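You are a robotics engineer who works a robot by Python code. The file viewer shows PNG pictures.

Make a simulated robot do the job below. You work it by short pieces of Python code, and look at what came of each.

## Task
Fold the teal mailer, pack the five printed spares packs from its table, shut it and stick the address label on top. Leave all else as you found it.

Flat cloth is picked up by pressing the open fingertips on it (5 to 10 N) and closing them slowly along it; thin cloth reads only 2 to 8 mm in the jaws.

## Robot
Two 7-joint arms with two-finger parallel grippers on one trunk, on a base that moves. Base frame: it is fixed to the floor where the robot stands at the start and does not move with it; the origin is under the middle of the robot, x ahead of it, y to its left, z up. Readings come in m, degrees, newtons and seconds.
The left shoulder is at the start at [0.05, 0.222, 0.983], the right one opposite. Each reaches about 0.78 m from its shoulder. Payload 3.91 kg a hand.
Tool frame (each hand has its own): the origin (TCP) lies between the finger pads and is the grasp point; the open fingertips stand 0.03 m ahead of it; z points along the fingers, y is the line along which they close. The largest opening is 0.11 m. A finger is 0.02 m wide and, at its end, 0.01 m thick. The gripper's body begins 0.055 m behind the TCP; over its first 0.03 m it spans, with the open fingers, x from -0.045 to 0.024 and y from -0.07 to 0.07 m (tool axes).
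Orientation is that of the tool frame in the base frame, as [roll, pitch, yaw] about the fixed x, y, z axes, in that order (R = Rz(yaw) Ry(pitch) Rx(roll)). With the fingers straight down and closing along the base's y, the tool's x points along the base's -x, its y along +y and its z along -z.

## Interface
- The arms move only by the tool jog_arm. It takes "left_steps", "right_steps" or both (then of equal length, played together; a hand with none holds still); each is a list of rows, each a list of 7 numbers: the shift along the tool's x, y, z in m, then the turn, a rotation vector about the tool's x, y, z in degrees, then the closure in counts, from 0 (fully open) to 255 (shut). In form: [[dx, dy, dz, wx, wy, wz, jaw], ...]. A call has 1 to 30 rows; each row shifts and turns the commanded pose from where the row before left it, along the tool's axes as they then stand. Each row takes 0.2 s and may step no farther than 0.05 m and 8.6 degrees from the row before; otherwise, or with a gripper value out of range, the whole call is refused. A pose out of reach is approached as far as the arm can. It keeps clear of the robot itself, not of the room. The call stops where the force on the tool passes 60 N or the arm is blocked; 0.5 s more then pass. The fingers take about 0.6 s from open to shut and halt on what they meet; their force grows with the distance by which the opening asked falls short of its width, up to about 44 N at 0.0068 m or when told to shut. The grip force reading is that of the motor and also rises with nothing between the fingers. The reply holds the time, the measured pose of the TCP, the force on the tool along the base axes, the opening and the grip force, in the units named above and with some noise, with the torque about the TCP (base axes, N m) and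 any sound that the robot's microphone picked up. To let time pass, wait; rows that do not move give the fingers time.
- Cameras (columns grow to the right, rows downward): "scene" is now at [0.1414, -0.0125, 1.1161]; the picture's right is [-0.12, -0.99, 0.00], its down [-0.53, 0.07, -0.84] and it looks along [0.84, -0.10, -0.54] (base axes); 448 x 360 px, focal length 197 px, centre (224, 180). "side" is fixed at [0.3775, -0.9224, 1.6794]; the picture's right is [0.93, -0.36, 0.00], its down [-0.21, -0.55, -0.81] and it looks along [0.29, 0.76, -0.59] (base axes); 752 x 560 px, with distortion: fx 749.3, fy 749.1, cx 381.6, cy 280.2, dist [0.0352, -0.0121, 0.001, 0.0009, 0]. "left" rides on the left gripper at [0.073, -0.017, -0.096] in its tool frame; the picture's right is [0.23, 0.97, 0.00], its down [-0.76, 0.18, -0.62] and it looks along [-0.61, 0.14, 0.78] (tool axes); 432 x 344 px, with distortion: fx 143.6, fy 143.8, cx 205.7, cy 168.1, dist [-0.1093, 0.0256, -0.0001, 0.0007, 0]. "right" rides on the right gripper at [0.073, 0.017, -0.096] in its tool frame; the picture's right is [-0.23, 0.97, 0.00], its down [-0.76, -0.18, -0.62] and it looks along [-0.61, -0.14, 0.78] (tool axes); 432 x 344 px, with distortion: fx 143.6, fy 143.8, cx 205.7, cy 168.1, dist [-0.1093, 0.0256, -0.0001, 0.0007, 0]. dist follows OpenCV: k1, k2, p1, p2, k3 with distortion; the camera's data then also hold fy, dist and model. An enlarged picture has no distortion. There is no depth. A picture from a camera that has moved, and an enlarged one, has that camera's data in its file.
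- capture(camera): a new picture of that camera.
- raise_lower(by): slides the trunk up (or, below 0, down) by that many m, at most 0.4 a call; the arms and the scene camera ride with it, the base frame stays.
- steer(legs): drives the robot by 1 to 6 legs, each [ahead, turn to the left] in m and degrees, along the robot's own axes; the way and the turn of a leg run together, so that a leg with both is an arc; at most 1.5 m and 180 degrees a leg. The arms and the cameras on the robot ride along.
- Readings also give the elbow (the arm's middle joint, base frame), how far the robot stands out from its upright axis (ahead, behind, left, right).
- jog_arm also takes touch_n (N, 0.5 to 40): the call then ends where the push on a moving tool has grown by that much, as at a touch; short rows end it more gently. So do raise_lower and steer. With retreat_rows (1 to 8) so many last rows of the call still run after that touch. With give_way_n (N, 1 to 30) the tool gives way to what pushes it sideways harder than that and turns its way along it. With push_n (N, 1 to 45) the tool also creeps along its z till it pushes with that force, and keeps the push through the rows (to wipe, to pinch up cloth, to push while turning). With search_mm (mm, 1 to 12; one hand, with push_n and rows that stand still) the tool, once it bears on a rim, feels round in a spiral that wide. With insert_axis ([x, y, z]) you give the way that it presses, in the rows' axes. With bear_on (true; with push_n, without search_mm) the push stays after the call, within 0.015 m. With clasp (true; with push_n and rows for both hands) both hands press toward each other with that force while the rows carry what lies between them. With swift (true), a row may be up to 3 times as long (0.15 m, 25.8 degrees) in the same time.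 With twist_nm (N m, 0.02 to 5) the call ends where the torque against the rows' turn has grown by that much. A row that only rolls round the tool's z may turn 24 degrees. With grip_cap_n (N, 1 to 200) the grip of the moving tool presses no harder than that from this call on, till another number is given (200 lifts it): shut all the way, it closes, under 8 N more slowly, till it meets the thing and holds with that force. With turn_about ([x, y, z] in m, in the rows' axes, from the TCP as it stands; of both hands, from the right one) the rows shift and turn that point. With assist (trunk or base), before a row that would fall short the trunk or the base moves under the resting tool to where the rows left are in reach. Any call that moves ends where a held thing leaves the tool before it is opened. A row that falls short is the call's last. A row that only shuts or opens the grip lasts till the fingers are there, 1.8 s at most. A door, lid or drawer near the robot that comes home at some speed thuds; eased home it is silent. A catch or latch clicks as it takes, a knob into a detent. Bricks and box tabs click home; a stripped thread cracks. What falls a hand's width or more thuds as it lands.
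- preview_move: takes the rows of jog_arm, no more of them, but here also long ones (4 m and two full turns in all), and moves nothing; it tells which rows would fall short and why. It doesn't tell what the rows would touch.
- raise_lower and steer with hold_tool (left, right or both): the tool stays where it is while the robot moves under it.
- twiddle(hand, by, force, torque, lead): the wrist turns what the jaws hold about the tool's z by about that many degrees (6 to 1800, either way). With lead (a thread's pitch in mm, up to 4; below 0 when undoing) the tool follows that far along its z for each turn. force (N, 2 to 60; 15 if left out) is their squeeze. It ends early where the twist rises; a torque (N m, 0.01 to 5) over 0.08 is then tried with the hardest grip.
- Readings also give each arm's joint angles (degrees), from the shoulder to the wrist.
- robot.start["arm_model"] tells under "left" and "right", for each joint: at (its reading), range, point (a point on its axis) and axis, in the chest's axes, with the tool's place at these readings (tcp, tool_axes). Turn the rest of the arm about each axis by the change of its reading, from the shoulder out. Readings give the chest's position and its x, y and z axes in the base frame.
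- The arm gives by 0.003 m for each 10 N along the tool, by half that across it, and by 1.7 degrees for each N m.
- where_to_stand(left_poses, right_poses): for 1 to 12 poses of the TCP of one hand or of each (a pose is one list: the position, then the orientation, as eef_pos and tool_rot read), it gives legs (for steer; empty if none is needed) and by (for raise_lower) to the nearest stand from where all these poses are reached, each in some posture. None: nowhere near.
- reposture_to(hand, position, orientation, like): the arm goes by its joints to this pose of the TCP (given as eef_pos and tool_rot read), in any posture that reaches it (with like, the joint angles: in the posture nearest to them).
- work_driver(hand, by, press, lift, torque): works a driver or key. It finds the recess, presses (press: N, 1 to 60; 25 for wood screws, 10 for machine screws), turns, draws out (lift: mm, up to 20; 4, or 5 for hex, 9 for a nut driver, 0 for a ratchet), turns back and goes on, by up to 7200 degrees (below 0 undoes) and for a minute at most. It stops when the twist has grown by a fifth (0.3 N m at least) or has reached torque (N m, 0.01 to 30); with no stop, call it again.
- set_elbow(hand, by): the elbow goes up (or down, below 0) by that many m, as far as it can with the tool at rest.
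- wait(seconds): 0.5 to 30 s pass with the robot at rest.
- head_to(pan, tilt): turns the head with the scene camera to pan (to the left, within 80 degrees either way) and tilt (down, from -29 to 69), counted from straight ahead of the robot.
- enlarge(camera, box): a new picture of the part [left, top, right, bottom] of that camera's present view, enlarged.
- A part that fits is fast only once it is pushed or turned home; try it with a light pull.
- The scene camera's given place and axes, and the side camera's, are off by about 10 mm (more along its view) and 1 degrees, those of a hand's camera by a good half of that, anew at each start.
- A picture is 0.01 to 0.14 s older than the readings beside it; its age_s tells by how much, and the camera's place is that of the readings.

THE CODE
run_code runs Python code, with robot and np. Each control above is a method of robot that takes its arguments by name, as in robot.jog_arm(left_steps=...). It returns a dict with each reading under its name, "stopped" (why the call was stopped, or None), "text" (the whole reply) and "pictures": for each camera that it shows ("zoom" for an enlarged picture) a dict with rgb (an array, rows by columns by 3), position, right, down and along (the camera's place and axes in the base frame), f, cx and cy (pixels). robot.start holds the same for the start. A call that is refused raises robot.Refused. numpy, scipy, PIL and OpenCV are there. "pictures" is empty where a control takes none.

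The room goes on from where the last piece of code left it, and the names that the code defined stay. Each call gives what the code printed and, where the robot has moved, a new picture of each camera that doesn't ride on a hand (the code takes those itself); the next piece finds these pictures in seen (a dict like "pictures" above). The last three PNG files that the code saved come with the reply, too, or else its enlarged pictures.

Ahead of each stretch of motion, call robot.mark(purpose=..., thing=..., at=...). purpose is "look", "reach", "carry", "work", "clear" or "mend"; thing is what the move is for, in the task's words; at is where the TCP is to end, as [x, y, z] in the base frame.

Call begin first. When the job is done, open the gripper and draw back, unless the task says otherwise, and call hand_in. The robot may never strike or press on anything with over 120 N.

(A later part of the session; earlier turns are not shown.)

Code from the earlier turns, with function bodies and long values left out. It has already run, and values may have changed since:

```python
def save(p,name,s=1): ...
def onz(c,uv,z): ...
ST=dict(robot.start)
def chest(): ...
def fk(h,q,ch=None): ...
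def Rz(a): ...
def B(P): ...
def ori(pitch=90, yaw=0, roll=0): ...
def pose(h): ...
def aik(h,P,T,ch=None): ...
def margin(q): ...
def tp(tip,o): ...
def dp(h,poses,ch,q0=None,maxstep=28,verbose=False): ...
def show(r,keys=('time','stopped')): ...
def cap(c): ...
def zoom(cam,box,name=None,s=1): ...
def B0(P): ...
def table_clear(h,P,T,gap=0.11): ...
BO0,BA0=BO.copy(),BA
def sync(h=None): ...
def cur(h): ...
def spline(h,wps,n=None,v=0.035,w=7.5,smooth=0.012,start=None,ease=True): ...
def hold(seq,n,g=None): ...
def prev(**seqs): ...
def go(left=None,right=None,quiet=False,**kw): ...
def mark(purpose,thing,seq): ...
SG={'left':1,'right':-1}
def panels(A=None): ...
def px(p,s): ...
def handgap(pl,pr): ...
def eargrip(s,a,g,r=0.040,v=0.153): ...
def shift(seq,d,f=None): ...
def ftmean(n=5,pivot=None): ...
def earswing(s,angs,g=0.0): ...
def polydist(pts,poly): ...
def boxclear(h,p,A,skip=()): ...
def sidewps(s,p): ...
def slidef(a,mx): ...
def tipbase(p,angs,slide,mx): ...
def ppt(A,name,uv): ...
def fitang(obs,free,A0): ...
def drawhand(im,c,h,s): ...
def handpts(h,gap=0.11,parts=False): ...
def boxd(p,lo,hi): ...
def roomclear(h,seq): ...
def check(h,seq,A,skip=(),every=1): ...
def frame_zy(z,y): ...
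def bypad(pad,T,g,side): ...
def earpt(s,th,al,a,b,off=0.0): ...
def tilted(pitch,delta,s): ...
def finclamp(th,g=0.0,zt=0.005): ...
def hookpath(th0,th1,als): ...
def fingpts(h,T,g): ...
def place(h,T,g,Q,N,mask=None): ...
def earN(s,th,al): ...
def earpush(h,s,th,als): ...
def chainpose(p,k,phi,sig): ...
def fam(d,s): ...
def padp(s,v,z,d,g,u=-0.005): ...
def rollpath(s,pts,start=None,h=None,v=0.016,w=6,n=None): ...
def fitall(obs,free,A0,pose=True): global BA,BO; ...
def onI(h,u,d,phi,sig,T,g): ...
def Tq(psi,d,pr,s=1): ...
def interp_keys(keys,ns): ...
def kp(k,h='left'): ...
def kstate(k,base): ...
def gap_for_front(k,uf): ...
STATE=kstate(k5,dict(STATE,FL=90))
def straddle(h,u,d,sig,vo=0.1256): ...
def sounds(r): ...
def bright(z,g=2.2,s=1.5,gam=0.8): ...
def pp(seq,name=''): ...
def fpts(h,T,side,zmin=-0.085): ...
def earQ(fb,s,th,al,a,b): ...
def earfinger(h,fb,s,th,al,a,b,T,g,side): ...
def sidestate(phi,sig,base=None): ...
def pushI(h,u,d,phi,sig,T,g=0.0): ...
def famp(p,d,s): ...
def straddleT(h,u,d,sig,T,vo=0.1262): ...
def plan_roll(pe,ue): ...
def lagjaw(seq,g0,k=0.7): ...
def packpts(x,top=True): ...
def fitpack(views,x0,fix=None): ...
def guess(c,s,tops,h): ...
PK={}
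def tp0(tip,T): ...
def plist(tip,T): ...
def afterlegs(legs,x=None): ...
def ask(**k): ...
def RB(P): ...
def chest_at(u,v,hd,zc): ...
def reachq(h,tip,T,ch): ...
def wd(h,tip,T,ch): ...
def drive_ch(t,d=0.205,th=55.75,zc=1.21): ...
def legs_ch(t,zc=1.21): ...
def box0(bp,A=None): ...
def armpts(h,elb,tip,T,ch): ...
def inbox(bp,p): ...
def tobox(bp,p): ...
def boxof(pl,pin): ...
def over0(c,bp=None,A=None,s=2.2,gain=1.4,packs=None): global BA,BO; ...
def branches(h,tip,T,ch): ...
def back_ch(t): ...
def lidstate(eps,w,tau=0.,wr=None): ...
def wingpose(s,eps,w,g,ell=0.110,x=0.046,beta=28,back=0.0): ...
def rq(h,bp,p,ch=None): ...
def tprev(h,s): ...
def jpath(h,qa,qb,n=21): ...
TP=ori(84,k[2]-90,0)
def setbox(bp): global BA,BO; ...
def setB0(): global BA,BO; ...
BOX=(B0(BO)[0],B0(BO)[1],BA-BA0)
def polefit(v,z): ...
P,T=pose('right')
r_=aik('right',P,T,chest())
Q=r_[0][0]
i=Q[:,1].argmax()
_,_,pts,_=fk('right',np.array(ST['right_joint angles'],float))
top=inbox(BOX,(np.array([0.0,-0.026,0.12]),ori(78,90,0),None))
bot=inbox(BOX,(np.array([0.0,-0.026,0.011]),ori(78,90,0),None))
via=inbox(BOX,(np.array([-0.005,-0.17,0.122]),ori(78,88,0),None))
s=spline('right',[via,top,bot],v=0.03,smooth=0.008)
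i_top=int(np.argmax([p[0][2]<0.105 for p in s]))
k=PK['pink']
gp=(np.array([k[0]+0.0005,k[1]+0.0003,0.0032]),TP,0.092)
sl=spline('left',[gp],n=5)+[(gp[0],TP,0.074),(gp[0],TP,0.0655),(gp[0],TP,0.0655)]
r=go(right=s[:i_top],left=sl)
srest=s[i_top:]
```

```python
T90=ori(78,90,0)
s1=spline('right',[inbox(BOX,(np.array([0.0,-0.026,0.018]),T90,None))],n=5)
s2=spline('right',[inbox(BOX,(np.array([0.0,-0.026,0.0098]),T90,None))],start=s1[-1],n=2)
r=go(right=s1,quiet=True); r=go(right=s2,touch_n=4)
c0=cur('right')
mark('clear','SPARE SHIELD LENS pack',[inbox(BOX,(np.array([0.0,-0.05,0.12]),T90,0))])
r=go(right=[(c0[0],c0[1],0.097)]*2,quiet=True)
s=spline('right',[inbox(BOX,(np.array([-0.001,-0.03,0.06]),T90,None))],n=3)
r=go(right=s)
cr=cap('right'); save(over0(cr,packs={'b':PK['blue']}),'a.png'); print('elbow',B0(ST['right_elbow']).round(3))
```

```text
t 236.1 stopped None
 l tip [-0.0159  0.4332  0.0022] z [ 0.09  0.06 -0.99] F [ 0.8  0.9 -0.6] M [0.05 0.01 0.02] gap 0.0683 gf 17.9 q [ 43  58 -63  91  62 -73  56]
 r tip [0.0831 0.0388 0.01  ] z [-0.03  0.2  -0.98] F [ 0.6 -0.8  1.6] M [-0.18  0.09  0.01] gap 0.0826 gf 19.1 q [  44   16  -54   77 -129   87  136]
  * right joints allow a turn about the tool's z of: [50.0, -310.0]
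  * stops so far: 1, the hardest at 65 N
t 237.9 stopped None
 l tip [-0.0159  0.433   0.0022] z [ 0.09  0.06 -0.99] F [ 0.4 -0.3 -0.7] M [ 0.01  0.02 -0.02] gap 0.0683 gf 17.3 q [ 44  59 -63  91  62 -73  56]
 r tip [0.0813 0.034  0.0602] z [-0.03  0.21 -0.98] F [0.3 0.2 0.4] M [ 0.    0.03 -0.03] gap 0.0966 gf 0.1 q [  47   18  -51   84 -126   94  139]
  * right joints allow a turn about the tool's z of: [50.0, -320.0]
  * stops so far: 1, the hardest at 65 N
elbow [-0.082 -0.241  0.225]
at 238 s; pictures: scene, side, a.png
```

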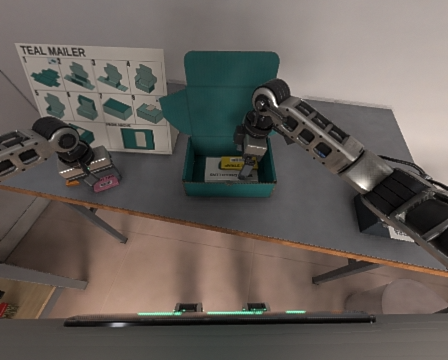

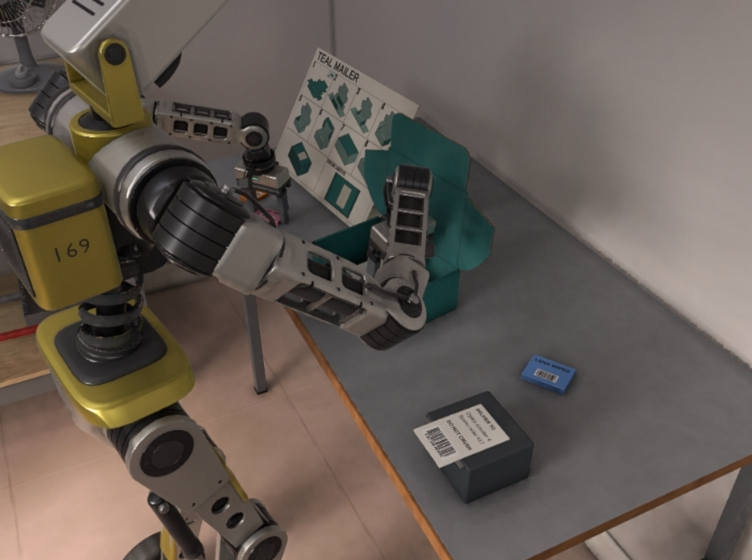

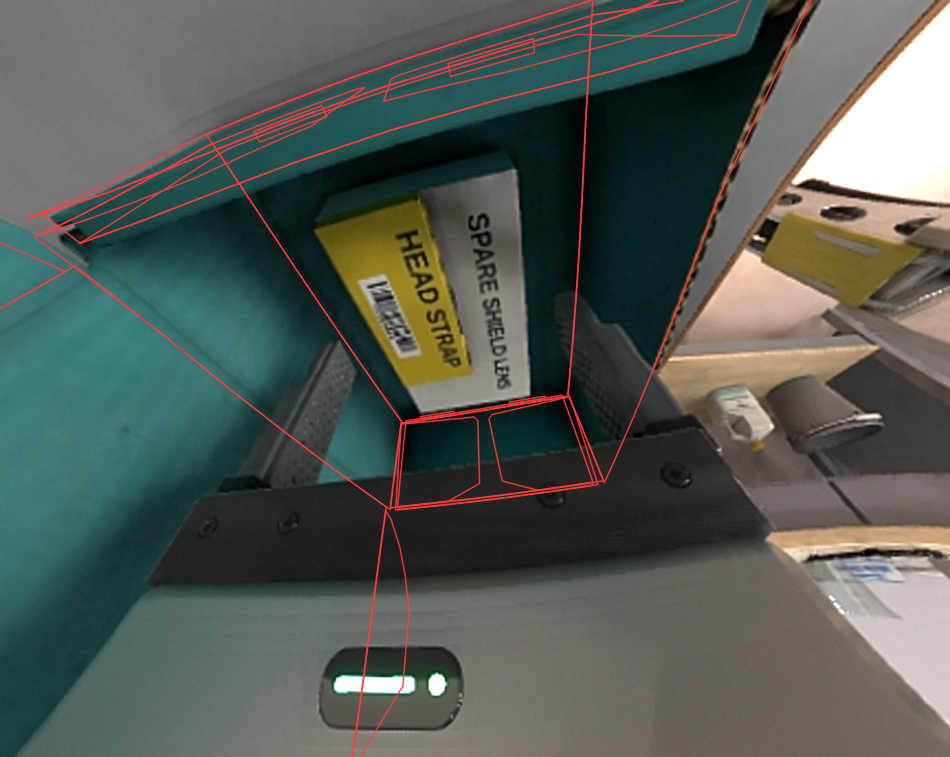

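```python
for n,pts,z in [('white',[(516,168),(531,397),(421,413)],0.029),('yellow',[(315,228),(424,203),(472,375),(408,387)],0.038)]:
    print(n,[tobox(BOX,(B0(onz(cr,px(p,2.2),BO0[2]+z)),np.eye(3),0))[0].round(3).tolist() for p in pts])
sr=spline('right',[inbox(BOX,(np.array([-0.005,-0.04,0.115]),T90,None)),inbox(BOX,(np.array([-0.005,-0.2,0.125]),T90,None)),(np.array([0.14,-0.27,0.125]),ori(78,92,0),0.097)],v=0.04,smooth=0.01)
TPb=ori(84,0,0)
sl=spline('left',[(gp[0]+[0,-0.005,0.04],TP,None),inbox(BOX,(np.array([-0.03,0.22,0.112]),ori(84,12,0),None)),inbox(BOX,(np.array([-0.027,0.03,0.115]),TPb,None)),inbox(BOX,(np.array([-0.027,-0.028,0.085]),TPb,None))],v=0.035,smooth=0.01)
n=max(len(sl),len(sr)); print(len(sl),len(sr))
print([round(handgap(a,b),3) for a,b in zip(hold(sl,n-len(sl)),hold(sr,n-len(sr)))])
print(min(boxclear('left',tobox(BOX,p),STATE) for p in sl),min(boxclear('right',tobox(BOX,p),STATE) for p in sr),roomclear('left',sl),roomclear('right',sr))
if 'every row' in prev(left=hold(sl,n-len(sl)),right=hold(sr,n-len(sr))):
    mark('carry','EAR TIPS spares pack',[inbox(BOX,(np.array([-0.027,-0.028,0.032]),TPb,0))])
    r=go(left=sl,right=sr)
    cl=cap('left'); save(over0(cl,packs={'b':PK['blue']},gain=1.8),'a.png')
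```

```text
white [[-0.044, -0.084, 0.029], [-0.042, 0.073, 0.029], [0.042, 0.07, 0.029]]
yellow [[0.037, -0.085, 0.038], [-0.007, -0.083, 0.038], [-0.006, 0.024, 0.038], [0.036, 0.024, 0.038]]
15 10
[np.float64(0.306), np.float64(0.307), np.float64(0.314), np.float64(0.323), np.float64(0.333), np.float64(0.343), np.float64(0.353), np.float64(0.36), np.float64(0.367), np.float64(0.354), np.float64(0.322), np.float64(0.289), np.float64(0.258), np.float64(0.228), np.float64(0.214)]
(0.0266, 'fing', 'SL') (0.0205, 'body', 'lid') card 0.098 disp 0.283 card 0.219 disp 0.061
preview: every row is in reach
t 241.3 stopped None
 l tip [0.0558 0.0336 0.0855] z [ 0.1   0.01 -0.99] F [-0.  -0.4  0.2] M [ 0.01 -0.    0.01] gap 0.0683 gf 17.1 q [ 62   2 -74  79  54 -95  69]
 r tip [ 0.1381 -0.2691  0.1267] z [-0.01  0.21 -0.98] F [ 0.5 -0.7  0.5] M [-0.02  0.    0.  ] gap 0.0966 gf 0.0 q [  43   52  -31   82 -108   99  112]
  * left joints allow a turn about the tool's z of: [250.0, -130.0]
  * right joints allow a turn about the tool's z of: [70.0, -280.0]
  * stops so far: 1, the hardest at 65 N
  ! right off by [-0.0019  0.001   0.0017] 0.1 deg
at 241 s; pictures: scene, side, a.png
```

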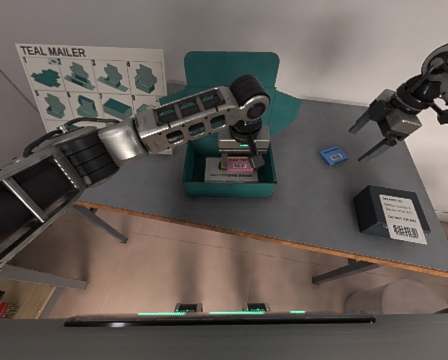

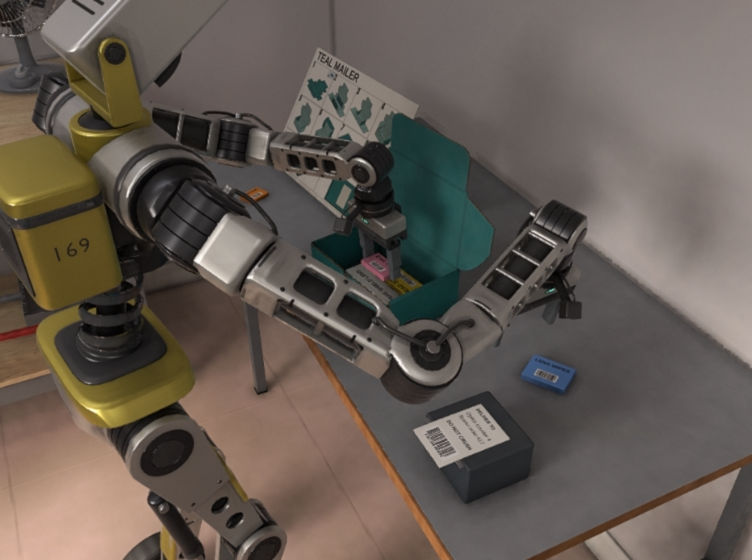

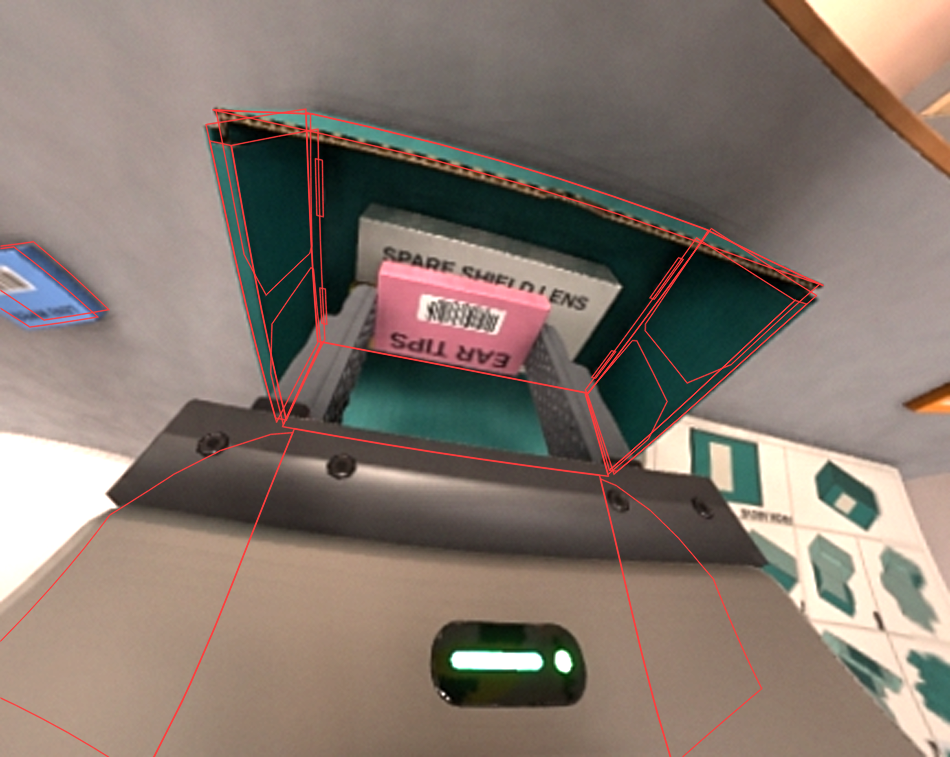

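```python
pl=inbox(BOX,(np.array([-0.027,-0.034,0.0335]),TPb,None))
s=spline('left',[pl],n=4)
r=go(left=s)
o=PK['orange']; TO=ori(82,o[2],0)
s=[(pl[0],pl[1],0.079)]*2
s+=spline('left',[inbox(BOX,(np.array([-0.033,-0.03,0.112]),TPb,None)),inbox(BOX,(np.array([-0.04,0.16,0.115]),ori(83,5,0),0.07)),(np.array([-0.015,0.42,0.10]),TO,0.064),(np.array([o[0]-0.005,o[1]-0.003,0.05]),TO,0.064)],start=s[-1],v=0.04,smooth=0.01)
print(min(boxclear('left',tobox(BOX,p),STATE) for p in s),roomclear('left',s))
if 'every row' in prev(left=s):
    mark('reach','NOSE PADS spares pack',[(np.array([o[0],o[1],0.003]),TO,0)])
    r=go(left=s)
    cl=cap('left'); save(over0(cl,packs={'b':PK['orange']}),'a.png')
    save(bright(zoom('scene',[175,125,290,205],None,1),1.8,2),'b.png')
```

```text
t 242.5 stopped None
 l tip [0.057  0.0271 0.0334] z [ 0.1   0.01 -0.99] F [0.1 0.5 0.6] M [0.   0.03 0.  ] gap 0.0683 gf 17.2 q [ 58   1 -78  73  51 -88  68]
 r tip [ 0.138  -0.269   0.1267] z [-0.01  0.21 -0.98] F [-0.2 -0.1  0.6] M [-0.03  0.02  0.02] gap 0.0966 gf 0.0 q [  43   52  -31   82 -108   98  112]
  * left joints allow a turn about the tool's z of: [250.0, -140.0]
  * stops so far: 1, the hardest at 65 N
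(0.0253, 'fing', 'IR') card 0.109 disp 0.265
preview: every row is in reach
t 246.8 stopped None
 l tip [-0.0217  0.5316  0.05  ] z [ 0.13  0.06 -0.99] F [ 0.8 -0.1  0.2] M [-0.03 -0.02  0.02] gap 0.0640 gf 0.1 q [ 48  68 -61  84  72 -71  28]
 r tip [ 0.1381 -0.2693  0.1267] z [-0.01  0.21 -0.98] F [-0.4 -0.7  0.2] M [-0.02 -0.01  0.  ] gap 0.0966 gf 0.1 q [  43   52  -31   82 -108   99  112]
  * left joints allow a turn about the tool's z of: [200.0, -140.0]
  * stops so far: 1, the hardest at 65 N
  ! left off by [-0.0006  0.0019  0.0001] 0.2 deg
at 247 s; pictures: scene, side, a.png, b.png
```

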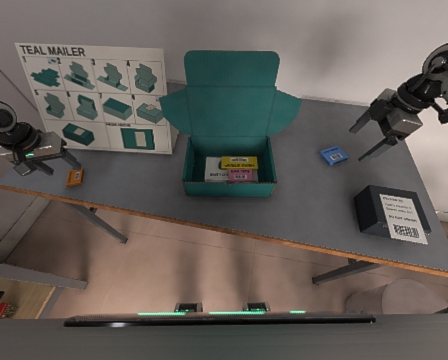

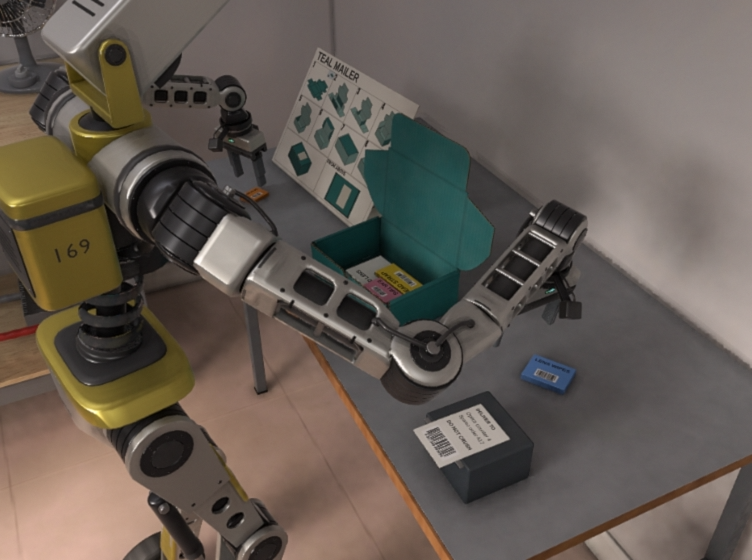

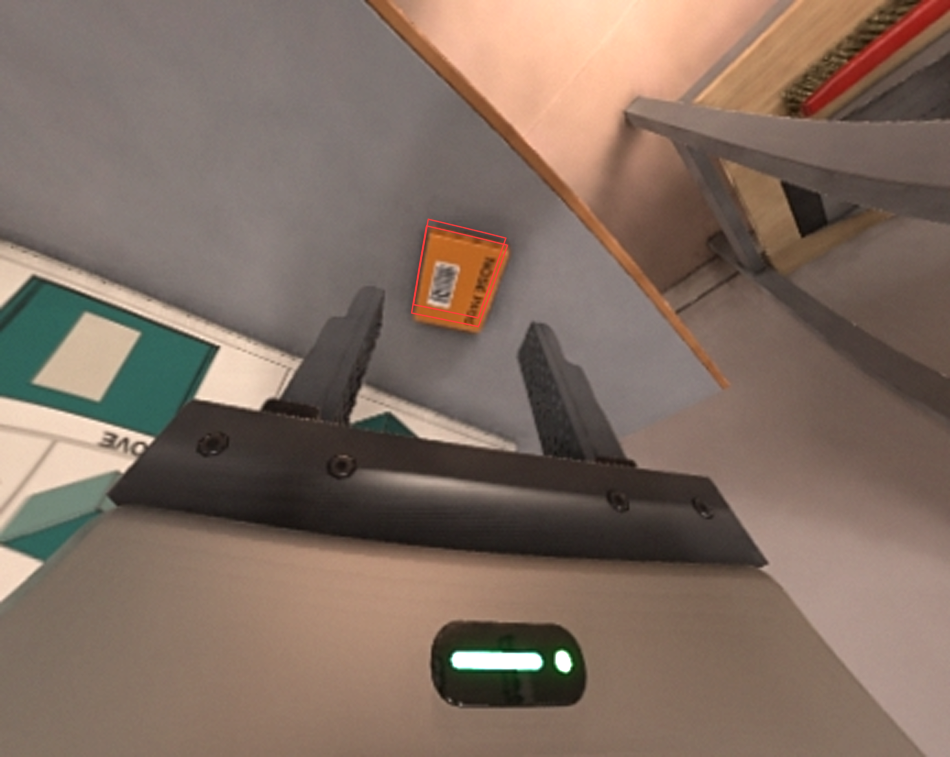

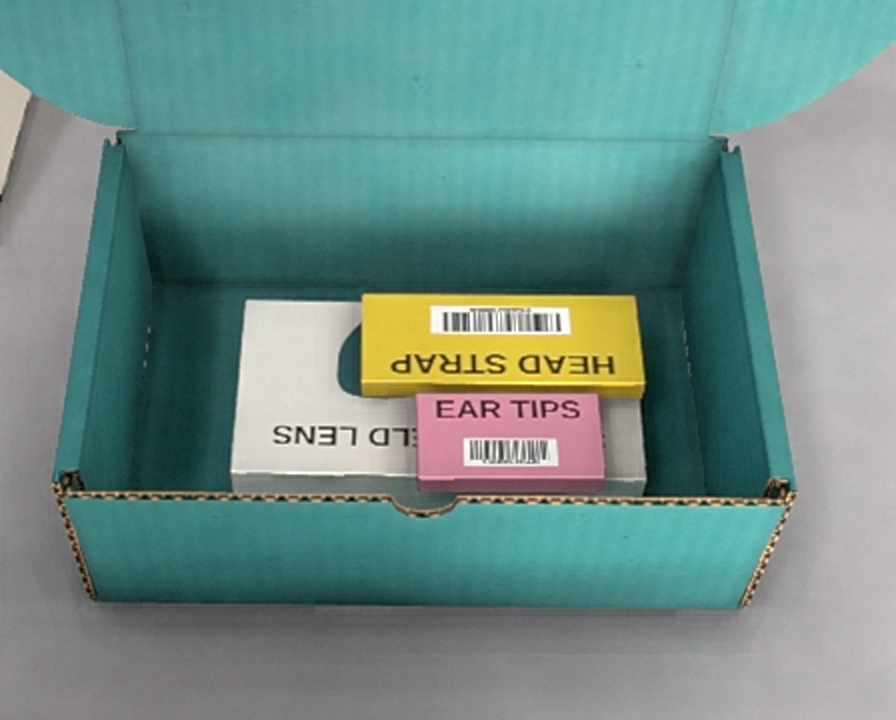

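```python
ch=chest(); q0=np.array(ST['right_joint angles'],float); b=PK['blue']; TB=ori(78,b[2]-90,0)
tipB=np.array([b[0]-0.018,b[1]-0.011,0.10])
r_=aik('right',*tp0(tipB,TB),ch); Q=r_[0][1]; m=margin(Q)
for i in np.where(m>20)[0][::4]:
    pa=jpath('right',q0,Q[i],15); ps=[(p[0],p[1],0.097) for p in pa]; tips=np.array([p[0] for p in pa])
    print(Q[i].round(),round(m[i]),'len %.2f'%np.linalg.norm(np.diff(tips,axis=0),axis=1).sum(),'mid',tips[7].round(2),'zmin %.3f'%tips[:,2].min(),min(boxclear('right',tobox(BOX,p),STATE) for p in ps),roomclear('right',ps))
```

```text
[ 39.  42. -19.  77.  50. -95. -15.] 20 len 0.89 mid [ 0.34 -0.23  0.39] zmin 0.100 (0.0256, 'fing', 'WR') card 0.386 disp 0.062
[ 43.  48. -32.  77.  59. -88. -11.] 27 len 0.86 mid [ 0.34 -0.22  0.38] zmin 0.100 (0.0301, 'fing', 'WR') card 0.385 disp 0.062
[ 51.  54. -47.  77.  68. -82.  -8.] 33 len 0.83 mid [ 0.33 -0.19  0.36] zmin 0.100 (0.0313, 'fing', 'WR') card 0.382 disp 0.062
[ 62.  58. -66.  77.  77. -74.  -5.] 41 len 0.80 mid [ 0.32 -0.17  0.35] zmin 0.100 (0.0267, 'fing', 'WR') card 0.372 disp 0.062
[ 76.  60. -87.  77.  86. -67.  -4.] 48 len 0.79 mid [ 0.31 -0.13  0.34] zmin 0.100 (0.0286, 'fing', 'WR') card 0.358 disp 0.062
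[  90.   59. -109.   77.   95.  -59.   -4.] 38 len 0.79 mid [ 0.29 -0.1   0.33] zmin 0.100 (0.0233, 'fing', 'WR') card 0.337 disp 0.062
at 247 s; pictures: none, as the robot has not moved
```

```python
res=[]
gB=np.array([b[0],b[1],0.05])
for pit in (30,40,50,60):
  for hd in (10,30):
    for tip in ([0.17,-0.29,0.12],[0.2,-0.28,0.10],[0.14,-0.3,0.13],[0.2,-0.32,0.12],[0.1,-0.3,0.15]):
        r_=aik('right',*tp0(tip,ori(pit,hd,0)),ch)
        if r_ is None: continue
        Q=r_[0][1]; m=margin(Q)
        for i in np.where((m>20)&(Q[:,1]<70)&(Q[:,4]>0))[0][::3]:
            pa=jpath('right',q0,Q[i],9); tips=np.array([p[0] for p in pa])
            res.append((np.linalg.norm(np.diff(tips,axis=0),axis=1).sum()+np.linalg.norm(tips[-1]-gB)+0.002*(70-pit),pit,hd,tip,Q[i].round(),np.linalg.norm(tips-tips[0],axis=1).max()))
res.sort(key=lambda r:r[0])
for r_ in res[:8]:
    pa=jpath('right',q0,r_[4],15); ps=[(p[0],p[1],0.097) for p in pa]
    print(round(r_[0],2),r_[1:5],round(r_[5],2),min(boxclear('right',tobox(BOX,p),STATE) for p in ps),roomclear('right',ps),round(min(p[0][2] for p in pa),3))
```

```text
0.54 (30, 10, [0.2, -0.28, 0.1], array([ 17.,  69., -43., 103.,   6., -28.,  70.])) 0.17 (0.0251, 'fing', 'WR') card 0.381 disp 0.004 0.093
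0.58 (30, 10, [0.2, -0.28, 0.1], array([  7.,  64., -28., 103.,  13., -29.,  55.])) 0.18 (0.026, 'fing', 'WR') card 0.384 disp 0.000 0.097
0.6 (30, 10, [0.17, -0.29, 0.12], array([ -7.,  67., -14., 111.,  14., -31.,  55.])) 0.17 (0.0357, 'fing', 'WR') card 0.398 disp 0.017 0.12
0.6 (30, 10, [0.14, -0.3, 0.13], array([-24.,  68.,   1., 117.,  14., -30.,  56.])) 0.16 (0.0446, 'fing', 'WR') card 0.411 disp 0.023 0.125
0.62 (30, 10, [0.2, -0.32, 0.12], array([  1.,  69., -19., 102.,  24., -25.,  48.])) 0.17 (0.043, 'fing', 'WR') card 0.410 disp 0.020 0.123
0.63 (30, 10, [0.2, -0.28, 0.1], array([  2.,  57., -17., 103.,  20., -31.,  41.])) 0.2 (0.0193, 'fing', 'WR') card 0.381 disp 0.005 0.102
0.63 (40, 10, [0.2, -0.28, 0.1], array([ 24.,  69., -43., 102.,  32., -37.,  47.])) 0.21 (0.0274, 'fing', 'WR') card 0.382 disp 0.023 0.099
0.65 (30, 10, [0.17, -0.29, 0.12], array([-10.,  60.,  -6., 111.,  21., -33.,  42.])) 0.19 (0.026, 'fing', 'WR') card 0.392 disp 0.017 0.12
at 247 s; pictures: none, as the robot has not moved
```

```python
tipF=[0.19,-0.31,0.15]; TF_=ori(36,8,0)
r_=aik('right',*tp0(tipF,TF_),ch); Q=r_[0][1]; m=margin(Q)
cands=[i for i in np.where((m>20)&(Q[:,1]<68)&(Q[:,4]>0))[0]]
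for i in cands[::2]:
    pa=jpath('right',q0,Q[i],15); ps=[(p[0],p[1],0.097) for p in pa]; tips=np.array([p[0] for p in pa])
    print(Q[i].round(),min(boxclear('right',tobox(BOX,p),STATE) for p in ps),roomclear('right',ps),'len %.2f'%np.linalg.norm(np.diff(tips,axis=0),axis=1).sum(),np.linalg.norm(tips-tips[0],axis=1).max().round(2))
i=min(cands,key=lambda i:abs(Q[i,1]-63)); tg=plist(tipF,TF_)
robot.mark(purpose='reach',thing='LENS WIPES spares pack',at=plist([b[0],b[1],0.004],TB)[:3])
try:
    r=robot.reposture_to(hand='right',position=tg[:3],orientation=tg[3:],like=[float(a) for a in Q[i].round(1)]); show(r); sync('right')
except robot.Refused as e: print('refused',e)
```

```text
[ 21.  -2.  40. 109.  18. -81. -38.] (0.0357, 'fing', 'WR') card 0.353 disp 0.062 len 1.06 0.4
[ 18.   2.  37. 109.  21. -79. -33.] (0.031, 'fing', 'WR') card 0.352 disp 0.062 len 1.02 0.39
[ 15.   6.  33. 109.  23. -77. -28.] (0.0294, 'fing', 'WR') card 0.353 disp 0.062 len 0.98 0.38
[ 13.  10.  30. 109.  26. -75. -24.] (0.0288, 'fing', 'WR') card 0.354 disp 0.062 len 0.95 0.36
[ 10.  14.  27. 109.  28. -73. -19.] (0.0305, 'fing', 'WR') card 0.357 disp 0.062 len 0.91 0.35
[  8.  18.  24. 109.  30. -71. -14.] (0.0301, 'fing', 'WR') card 0.360 disp 0.062 len 0.88 0.34
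[  6.  23.  21. 109.  32. -68. -10.] (0.0287, 'fing', 'WR') card 0.363 disp 0.062 len 0.84 0.33
[  4.  27.  18. 109.  33. -66.  -5.] (0.0294, 'fing', 'WR') card 0.367 disp 0.062 len 0.81 0.32
[  3.  32.  15. 109.  35. -63.  -1.] (0.0321, 'fing', 'WR') card 0.371 disp 0.062 len 0.78 0.3
[  1.  37.  12. 109.  36. -60.   4.] (0.0359, 'fing', 'WR') card 0.374 disp 0.062 len 0.75 0.29
[  0.  41.  10. 109.  37. -57.   9.] (0.0401, 'fing', 'WR') card 0.378 disp 0.062 len 0.72 0.28
[ -1.  46.   7. 109.  37. -54.  13.] (0.037, 'fing', 'WR') card 0.383 disp 0.062 len 0.69 0.27
[ -1.  51.   3. 109.  38. -51.  18.] (0.0344, 'fing', 'WR') card 0.388 disp 0.062 len 0.66 0.26
[ -1.  56.   0. 109.  38. -48.  24.] (0.0339, 'fing', 'WR') card 0.393 disp 0.062 len 0.62 0.25
[ -1.  61.  -4. 109.  37. -45.  29.] (0.0362, 'fing', 'WR') card 0.398 disp 0.062 len 0.59 0.24
[ -0.  65.  -8. 109.  37. -42.  35.] (0.0407, 'fing', 'WR') card 0.404 disp 0.062 len 0.56 0.23
t 250.6 stopped None
 l tip [-0.0218  0.5312  0.05  ] z [ 0.13  0.06 -0.99] F [0.2 0.1 0.6] M [-0.01  0.01  0.04] gap 0.0640 gf 0.1 q [ 48  68 -61  84  72 -71  29]
 r tip [ 0.1898 -0.3099  0.1493] z [ 0.8   0.12 -0.59] F [-0.5  0.1  0.1] M [-0.02  0.    0.02] gap 0.0966 gf 0.1 q [ -1  62  -6 109  37 -44  31]
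  * stops so far: 1, the hardest at 65 N
at 251 s; pictures: scene, side
```

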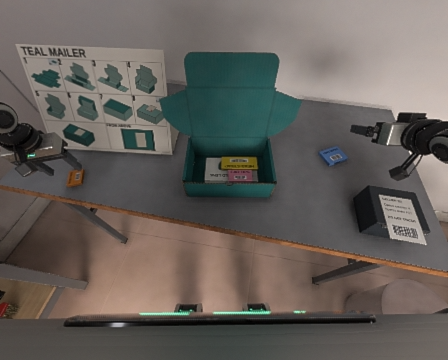

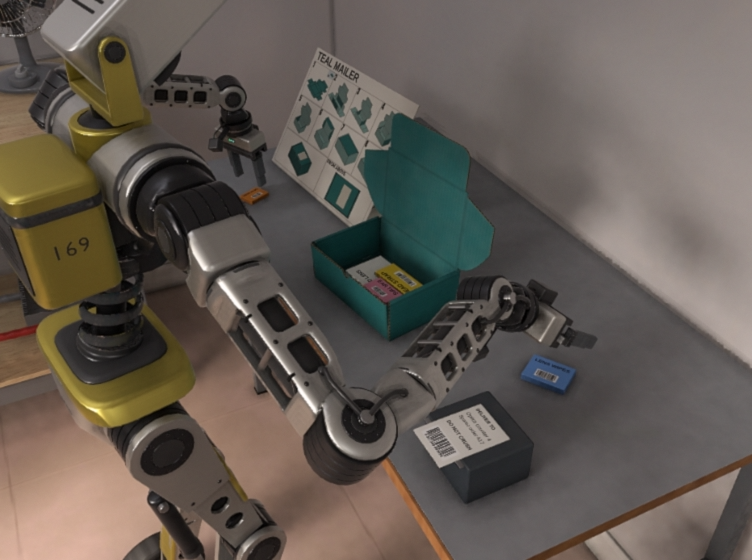

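```python
gb=np.array([b[0],b[1],0.0042])
sr=spline('right',[(gb-0.06*TB[:,2]+[0,0,0.0],ori(74,b[2]-90,0),0.096),(gb-0.03*TB[:,2],TB,0.096)],v=0.03,smooth=0.008)
go_=np.array([o[0]+0.001,o[1]-0.0005,0.0042])
sl=spline('left',[(go_,TO,None)],n=4)+[(go_,TO,0.046),(go_,TO,0.0378),(go_,TO,0.0378)]
print(roomclear('right',sr)); 
if 'every row' in prev(right=sr):
    r=go(right=sr,left=sl)
    OZ=B(pose('left')[0]+0.03*pose('left')[1][:,2])
    save(over0(cap('right'),packs={'b':PK['blue']}),'a.png'); save(over0(cap('left'),packs={'b':PK['orange']}),'b.png')
```

```text
card 0.482 disp 0.057
preview: every row is in reach
t 252.7 stopped None
 l tip [-0.0152  0.5333  0.0043] z [ 0.12  0.06 -0.99] F [-0.6  0.1 -0.5] M [ 0.01 -0.01 -0.04] gap 0.0403 gf 18.6 q [ 45  63 -62  76  70 -66  26]
 r tip [ 0.2056 -0.2768  0.0346] z [ 0.18  0.11 -0.98] F [0.2 0.6 0.4] M [ 0.04 -0.    0.  ] gap 0.0966 gf 0.0 q [ 43  44 -37  67  58 -78 -14]
  * left joints allow a turn about the tool's z of: [200.0, -150.0]
  * right joints allow a turn about the tool's z of: [240.0, -160.0]
  * stops so far: 1, the hardest at 65 N
  ! right off by [ 0.0011 -0.0007  0.0011] 0.3 deg
at 253 s; pictures: scene, side, a.png, b.png
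```

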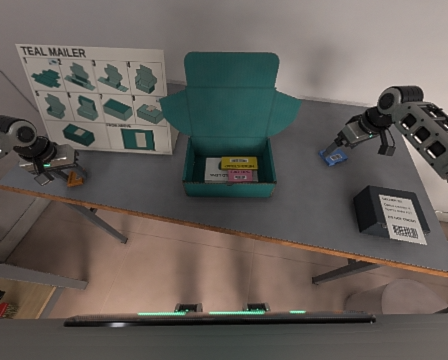

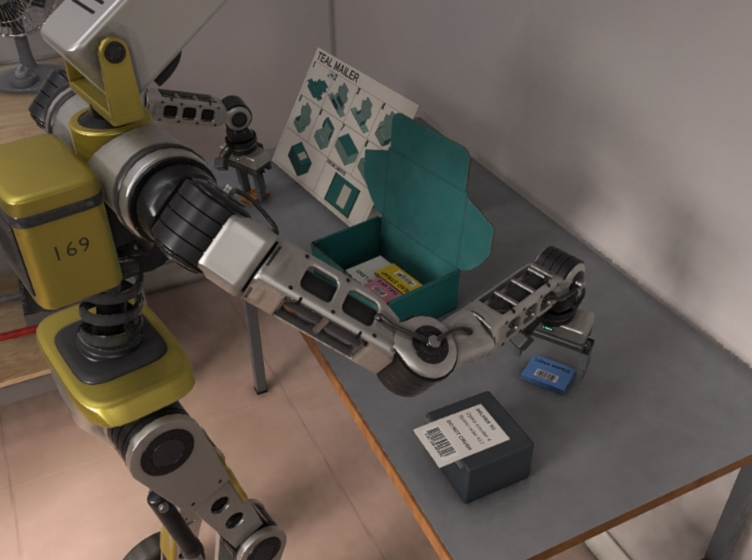

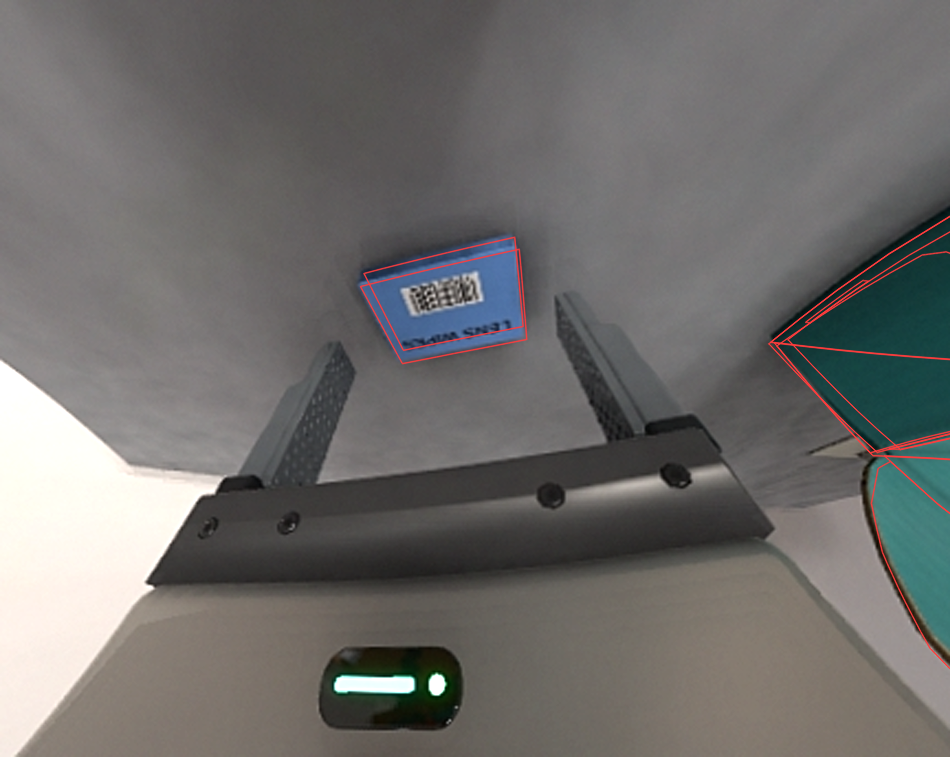

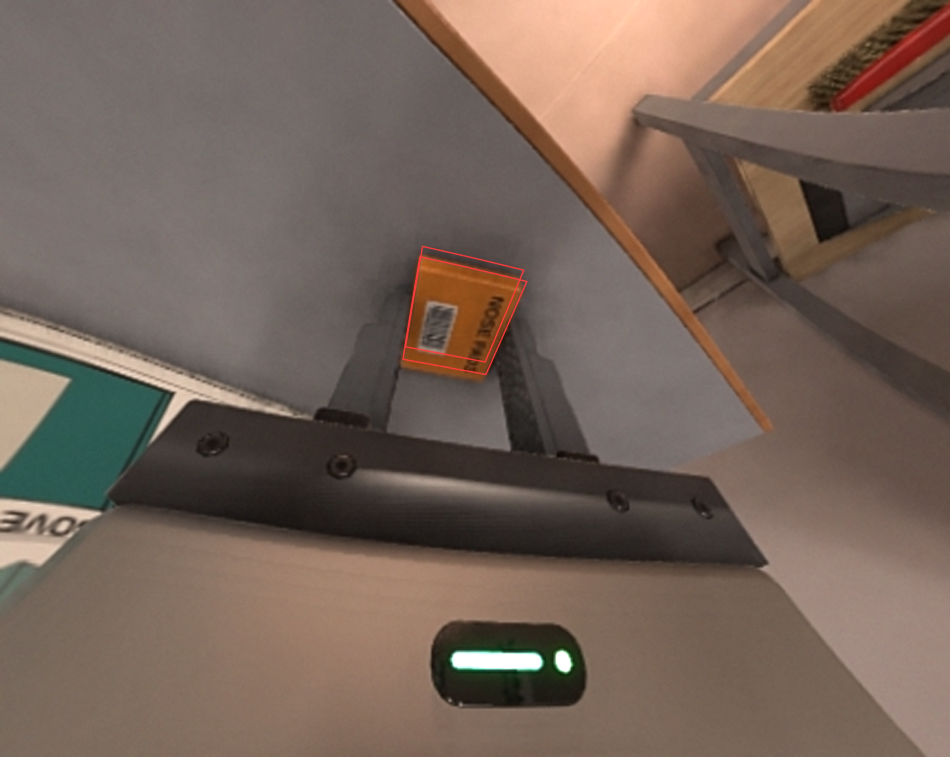

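```python
TOb=ori(82,0,0)
po=inbox(BOX,(np.array([-0.024,0.052,0.0352]),TOb,None))
sl=spline('left',[(go_+[0,-0.006,0.045],TO,None),inbox(BOX,(np.array([-0.03,0.24,0.113]),ori(82,8,0),None)),inbox(BOX,(np.array([-0.025,0.06,0.116]),TOb,None)),inbox(BOX,(np.array([-0.024,0.052,0.08]),TOb,None)),po],v=0.035,smooth=0.008)
gb2=gb+[-0.0015,-0.0012,0]
sr=spline('right',[(gb2,TB,None)],n=3)+[(gb2,TB,0.079),(gb2,TB,0.0702),(gb2,TB,0.0702)]
print(min(boxclear('left',tobox(BOX,p),STATE) for p in sl),len(sl))
if 'every row' in prev(left=sl):
    mark('carry','NOSE PADS spares pack',sl)
    r=go(left=sl,right=sr)
    BZ=B(pose('right')[0]+0.03*pose('right')[1][:,2])
    save(over0(cap('left'),packs={'b':PK['blue']},gain=1.8),'b.png')
```

```text
(0.0269, 'fing', 'SL') 17
preview: every row is in reach
t 256.5 stopped None
 l tip [0.0473 0.1131 0.0358] z [ 0.14  0.02 -0.99] F [ 0.1  0.1 -0.4] M [ 0.01 -0.   -0.01] gap 0.0403 gf 18.2 q [ 56  17 -75  88  50 -89  66]
 r tip [ 0.2091 -0.2743  0.0047] z [ 0.18  0.11 -0.98] F [-0.5  0.1  0.3] M [-0.02  0.    0.  ] gap 0.0730 gf 21.1 q [ 42  41 -38  61  57 -75 -16]
  * left joints allow a turn about the tool's z of: [250.0, -140.0]
  * right joints allow a turn about the tool's z of: [240.0, -160.0]
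  * stops so far: 1, the hardest at 65 N
at 256 s; pictures: scene, side, b.png
```

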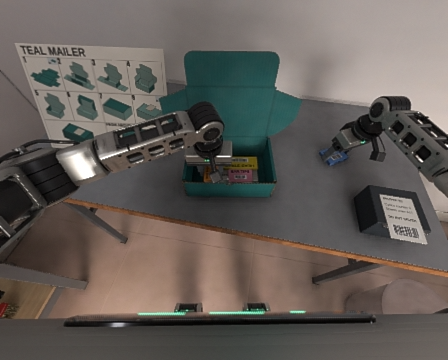

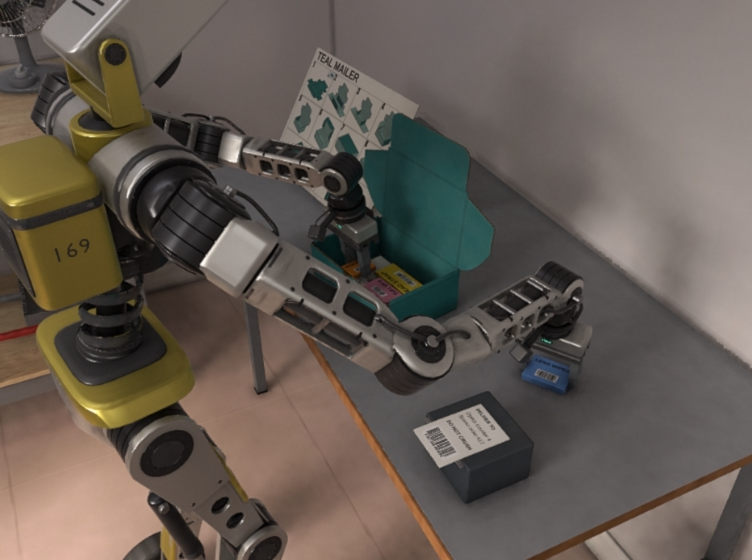

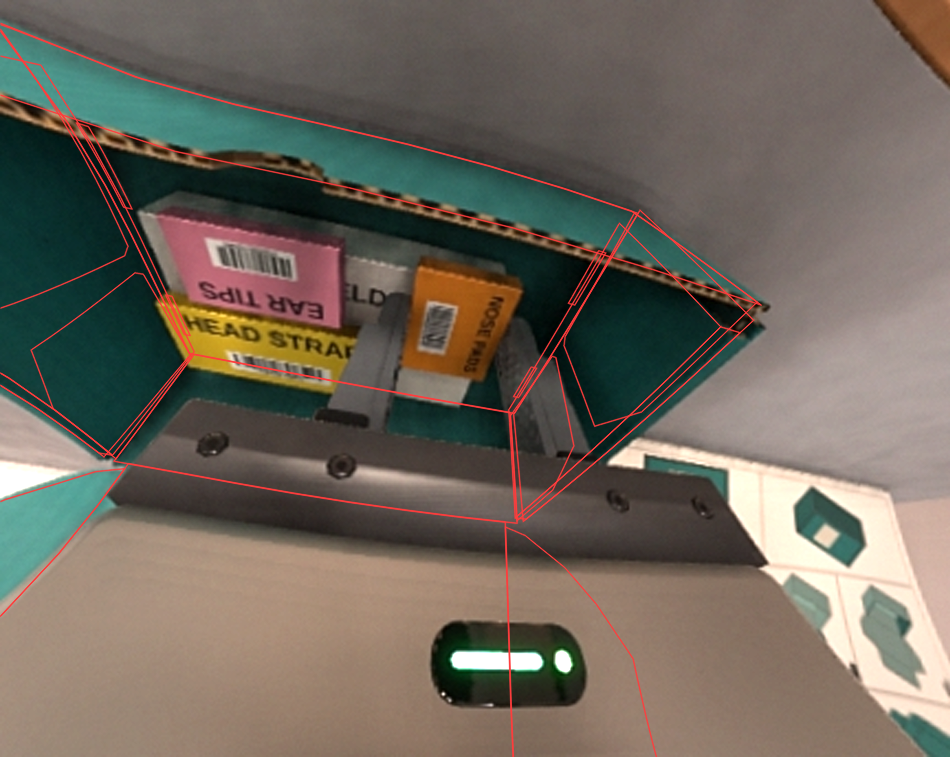

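```python
BETA=42
def wp_(s,eps,w,g,back=0.0,bp=None): return inbox(bp or BOX,wingpose(s,eps,w,g,beta=BETA,back=back))
E0=180-STATE['Bk']-STATE['lid']; print(E0)
keysL=[(E0,0),(E0-1,15),(E0-2,30),(E0-4,45),(E0-6,60),(E0-9,75),(81,87),(75,94),(68,95),(61,95),(54,95),(48,94),(42,93)]
for h in SG:
    ps=[wp_(SG[h],E0,0,0.035,0.045)]+[wp_(SG[h],e_,w_,0.035 if i==0 else 0) for i,(e_,w_) in enumerate(keysL)]
    res=dp(h,[tp0(p[0],p[1]) for p in ps],chest())
    print(h,wd(h,ps[0][0],ps[0][1],chest()),roomclear(h,ps),None if res is None else (round(res[0]),margin(res[1]).round().tolist(),res[2].round().tolist()))
    print(res[1][[0,4,7,10,13]].round())
    k='L' if h=='left' else 'R'
    print([boxclear(h,tobox(BOX,p),lidstate(*kk),skip=(('fing','W'+k),)) for p,kk in zip(ps[1::3],keysL[::3])],round(min(table_clear(h,*tp(p[0],p[1]),0) for p in ps),3))
print('gap between hands',min(handgap(wp_(1,e_,w_,0),wp_(-1,e_,w_,0)) for e_,w_ in keysL))
for tau in (30,45,60,70,75,80,85): print(tau,boxclear('left',tobox(BOX,wp_(1,42,93,0)),lidstate(42,93,tau),skip=(('fing','WL'),)))
```

```text
94.10000000000001
left 0.546 card 0.040 disp 0.386 (98, [17.0, 20.0, 27.0, 31.0, 34.0, 28.0, 23.0, 22.0, 21.0, 20.0, 21.0, 24.0, 28.0, 34.0], [39.0, 39.0, 36.0, 36.0, 39.0, 42.0, 48.0, 54.0, 57.0, 60.0, 63.0, 66.0, 69.0, 72.0])
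[[ 69.  27. -42.  51.  93. -98. -70.]
 [ 37.  31. -26. 106.  54. -81.  -7.]
 [ 30.  20. -44. 122.   1. -92.  44.]
 [ 22.  26. -61. 123. -34. -81.  70.]
 [ 20.  30. -76. 110. -64. -76.  96.]]
[(0.0409, 'fing', 'lid'), (0.0371, 'fing', 'lid'), (0.0371, 'fing', 'lid'), (0.0361, 'fing', 'lid'), (0.0275, 'fing', 'OL')] 0.027
right 0.546 card 0.309 disp 0.179 (110, [17.0, 20.0, 28.0, 34.0, 35.0, 26.0, 20.0, 18.0, 17.0, 16.0, 17.0, 20.0, 25.0, 30.0], [39.0, 39.0, 36.0, 36.0, 36.0, 39.0, 45.0, 51.0, 54.0, 57.0, 60.0, 63.0, 66.0, 69.0])
[[ 70.  33. -45.  51.  97. -98. -73.]
 [ 34.  37. -22. 108.  59. -80. -10.]
 [ 26.  27. -38. 126.   5. -90.  44.]
 [ 16.  32. -55. 127. -33. -78.  70.]
 [ 14.  36. -69. 114. -66. -72.  98.]]
[(0.0409, 'fing', 'lid'), (0.0371, 'fing', 'lid'), (0.0371, 'fing', 'lid'), (0.0361, 'fing', 'lid'), (0.0275, 'fing', 'OR')] 0.027
gap between hands 0.058242656153136764
30 (0.0275, 'fing', 'OL')
45 (0.0154, 'body', 'tuck')
60 (0.012, 'body', 'tuck')
70 (0.0107, 'body', 'tuck')
75 (0.0101, 'fing', 'tuck')
80 (0.0052, 'fing', 'tuck')
85 (0.0013, 'fing', 'tuck')
at 256 s; pictures: none, as the robot has not moved
```

```python
c0=cur('left')
preL=wp_(1,E0,0,0.035,0.05)
sl=[(c0[0],c0[1],0.05)]*2
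sl+=spline('left',[inbox(BOX,(np.array([-0.03,0.055,0.115]),TOb,None)),inbox(BOX,(np.array([-0.01,0.17,0.19]),ori(68,-40,0),0.04)),(preL[0]+Rz(BOX[2])@[-0.03,0.008,0.008],Rz(BOX[2])@ori(52,-80,0),0.035),preL],start=sl[-1],v=0.035,w=8,smooth=0.01)
TBb=ori(78,0,0); pb_=inbox(BOX,(np.array([-0.003,-0.032,0.0448]),TBb,None))
sr=[cur('right')]*3+spline('right',[(gb2+[-0.01,0.005,0.05],TB,None),inbox(BOX,(np.array([0.0,-0.22,0.115]),ori(78,8,0),None)),inbox(BOX,(np.array([-0.003,-0.045,0.118]),TBb,None)),inbox(BOX,(np.array([-0.003,-0.032,0.085]),TBb,None)),pb_],v=0.033,smooth=0.008)
n=max(len(sl),len(sr)); SL_=hold(sl,n-len(sl)); SR_=hold(sr,n-len(sr)); print(len(sl),len(sr))
print(min(handgap(a,b_) for a,b_ in zip(SL_,SR_)))
print(min(boxclear('left',tobox(BOX,p),STATE) for p in sl),min(boxclear('right',tobox(BOX,p),STATE) for p in sr),roomclear('left',sl),roomclear('right',sr))
def packclear(p): 
    q=tobox(BOX,p)[0]; c=np.array([[a,b_,-0.005] for a in(-.03,0,.03) for b_ in(-.04,0,.04)])+q; return min(polydist(c,pl_).min() for n_,pl_ in panels(STATE).items() if n_[0]!='_')
print(min(packclear(p) for p in sr))
if 'every row' in prev(left=SL_,right=SR_):
    mark('carry','LENS WIPES spares pack',sr)
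    r=go(left=SL_,right=SR_)
    save(over0(cap('right'),packs={'b':PK['blue']},gain=1.8),'a.png'); save(over0(cap('left'),packs={'b':PK['blue']},gain=1.5),'b.png')
```

```text
18 18
0.15913271501531484
(0.0203, 'fing', 'IL') (0.0284, 'fing', 'SR') card 0.058 disp 0.350 card 0.194 disp 0.039
0.026074526467948996
preview: every row is in reach
t 260.7 stopped None
 l tip [0.1417 0.2687 0.2316] z [ 0.05 -0.67 -0.74] F [-0.2 -0.7 -0.1] M [ 0.04 -0.02 -0.03] gap 0.0350 gf 0.1 q [ 74  30 -53  50 103 -94 -71]
 r tip [0.0815 0.0326 0.0468] z [ 0.2   0.04 -0.98] F [-0.4 -0.2 -0.9] M [-0.01  0.02  0.  ] gap 0.0730 gf 21.1 q [ 44  15 -57  91  35 -96  56]
  * left joints allow a turn about the tool's z of: [100.0, -240.0]
  * right joints allow a turn about the tool's z of: [140.0, -250.0]
  * stops so far: 1, the hardest at 65 N
  ! right off by [ 0.0012 -0.      0.002 ] 0.4 deg
at 261 s; pictures: scene, side, a.png, b.png
```

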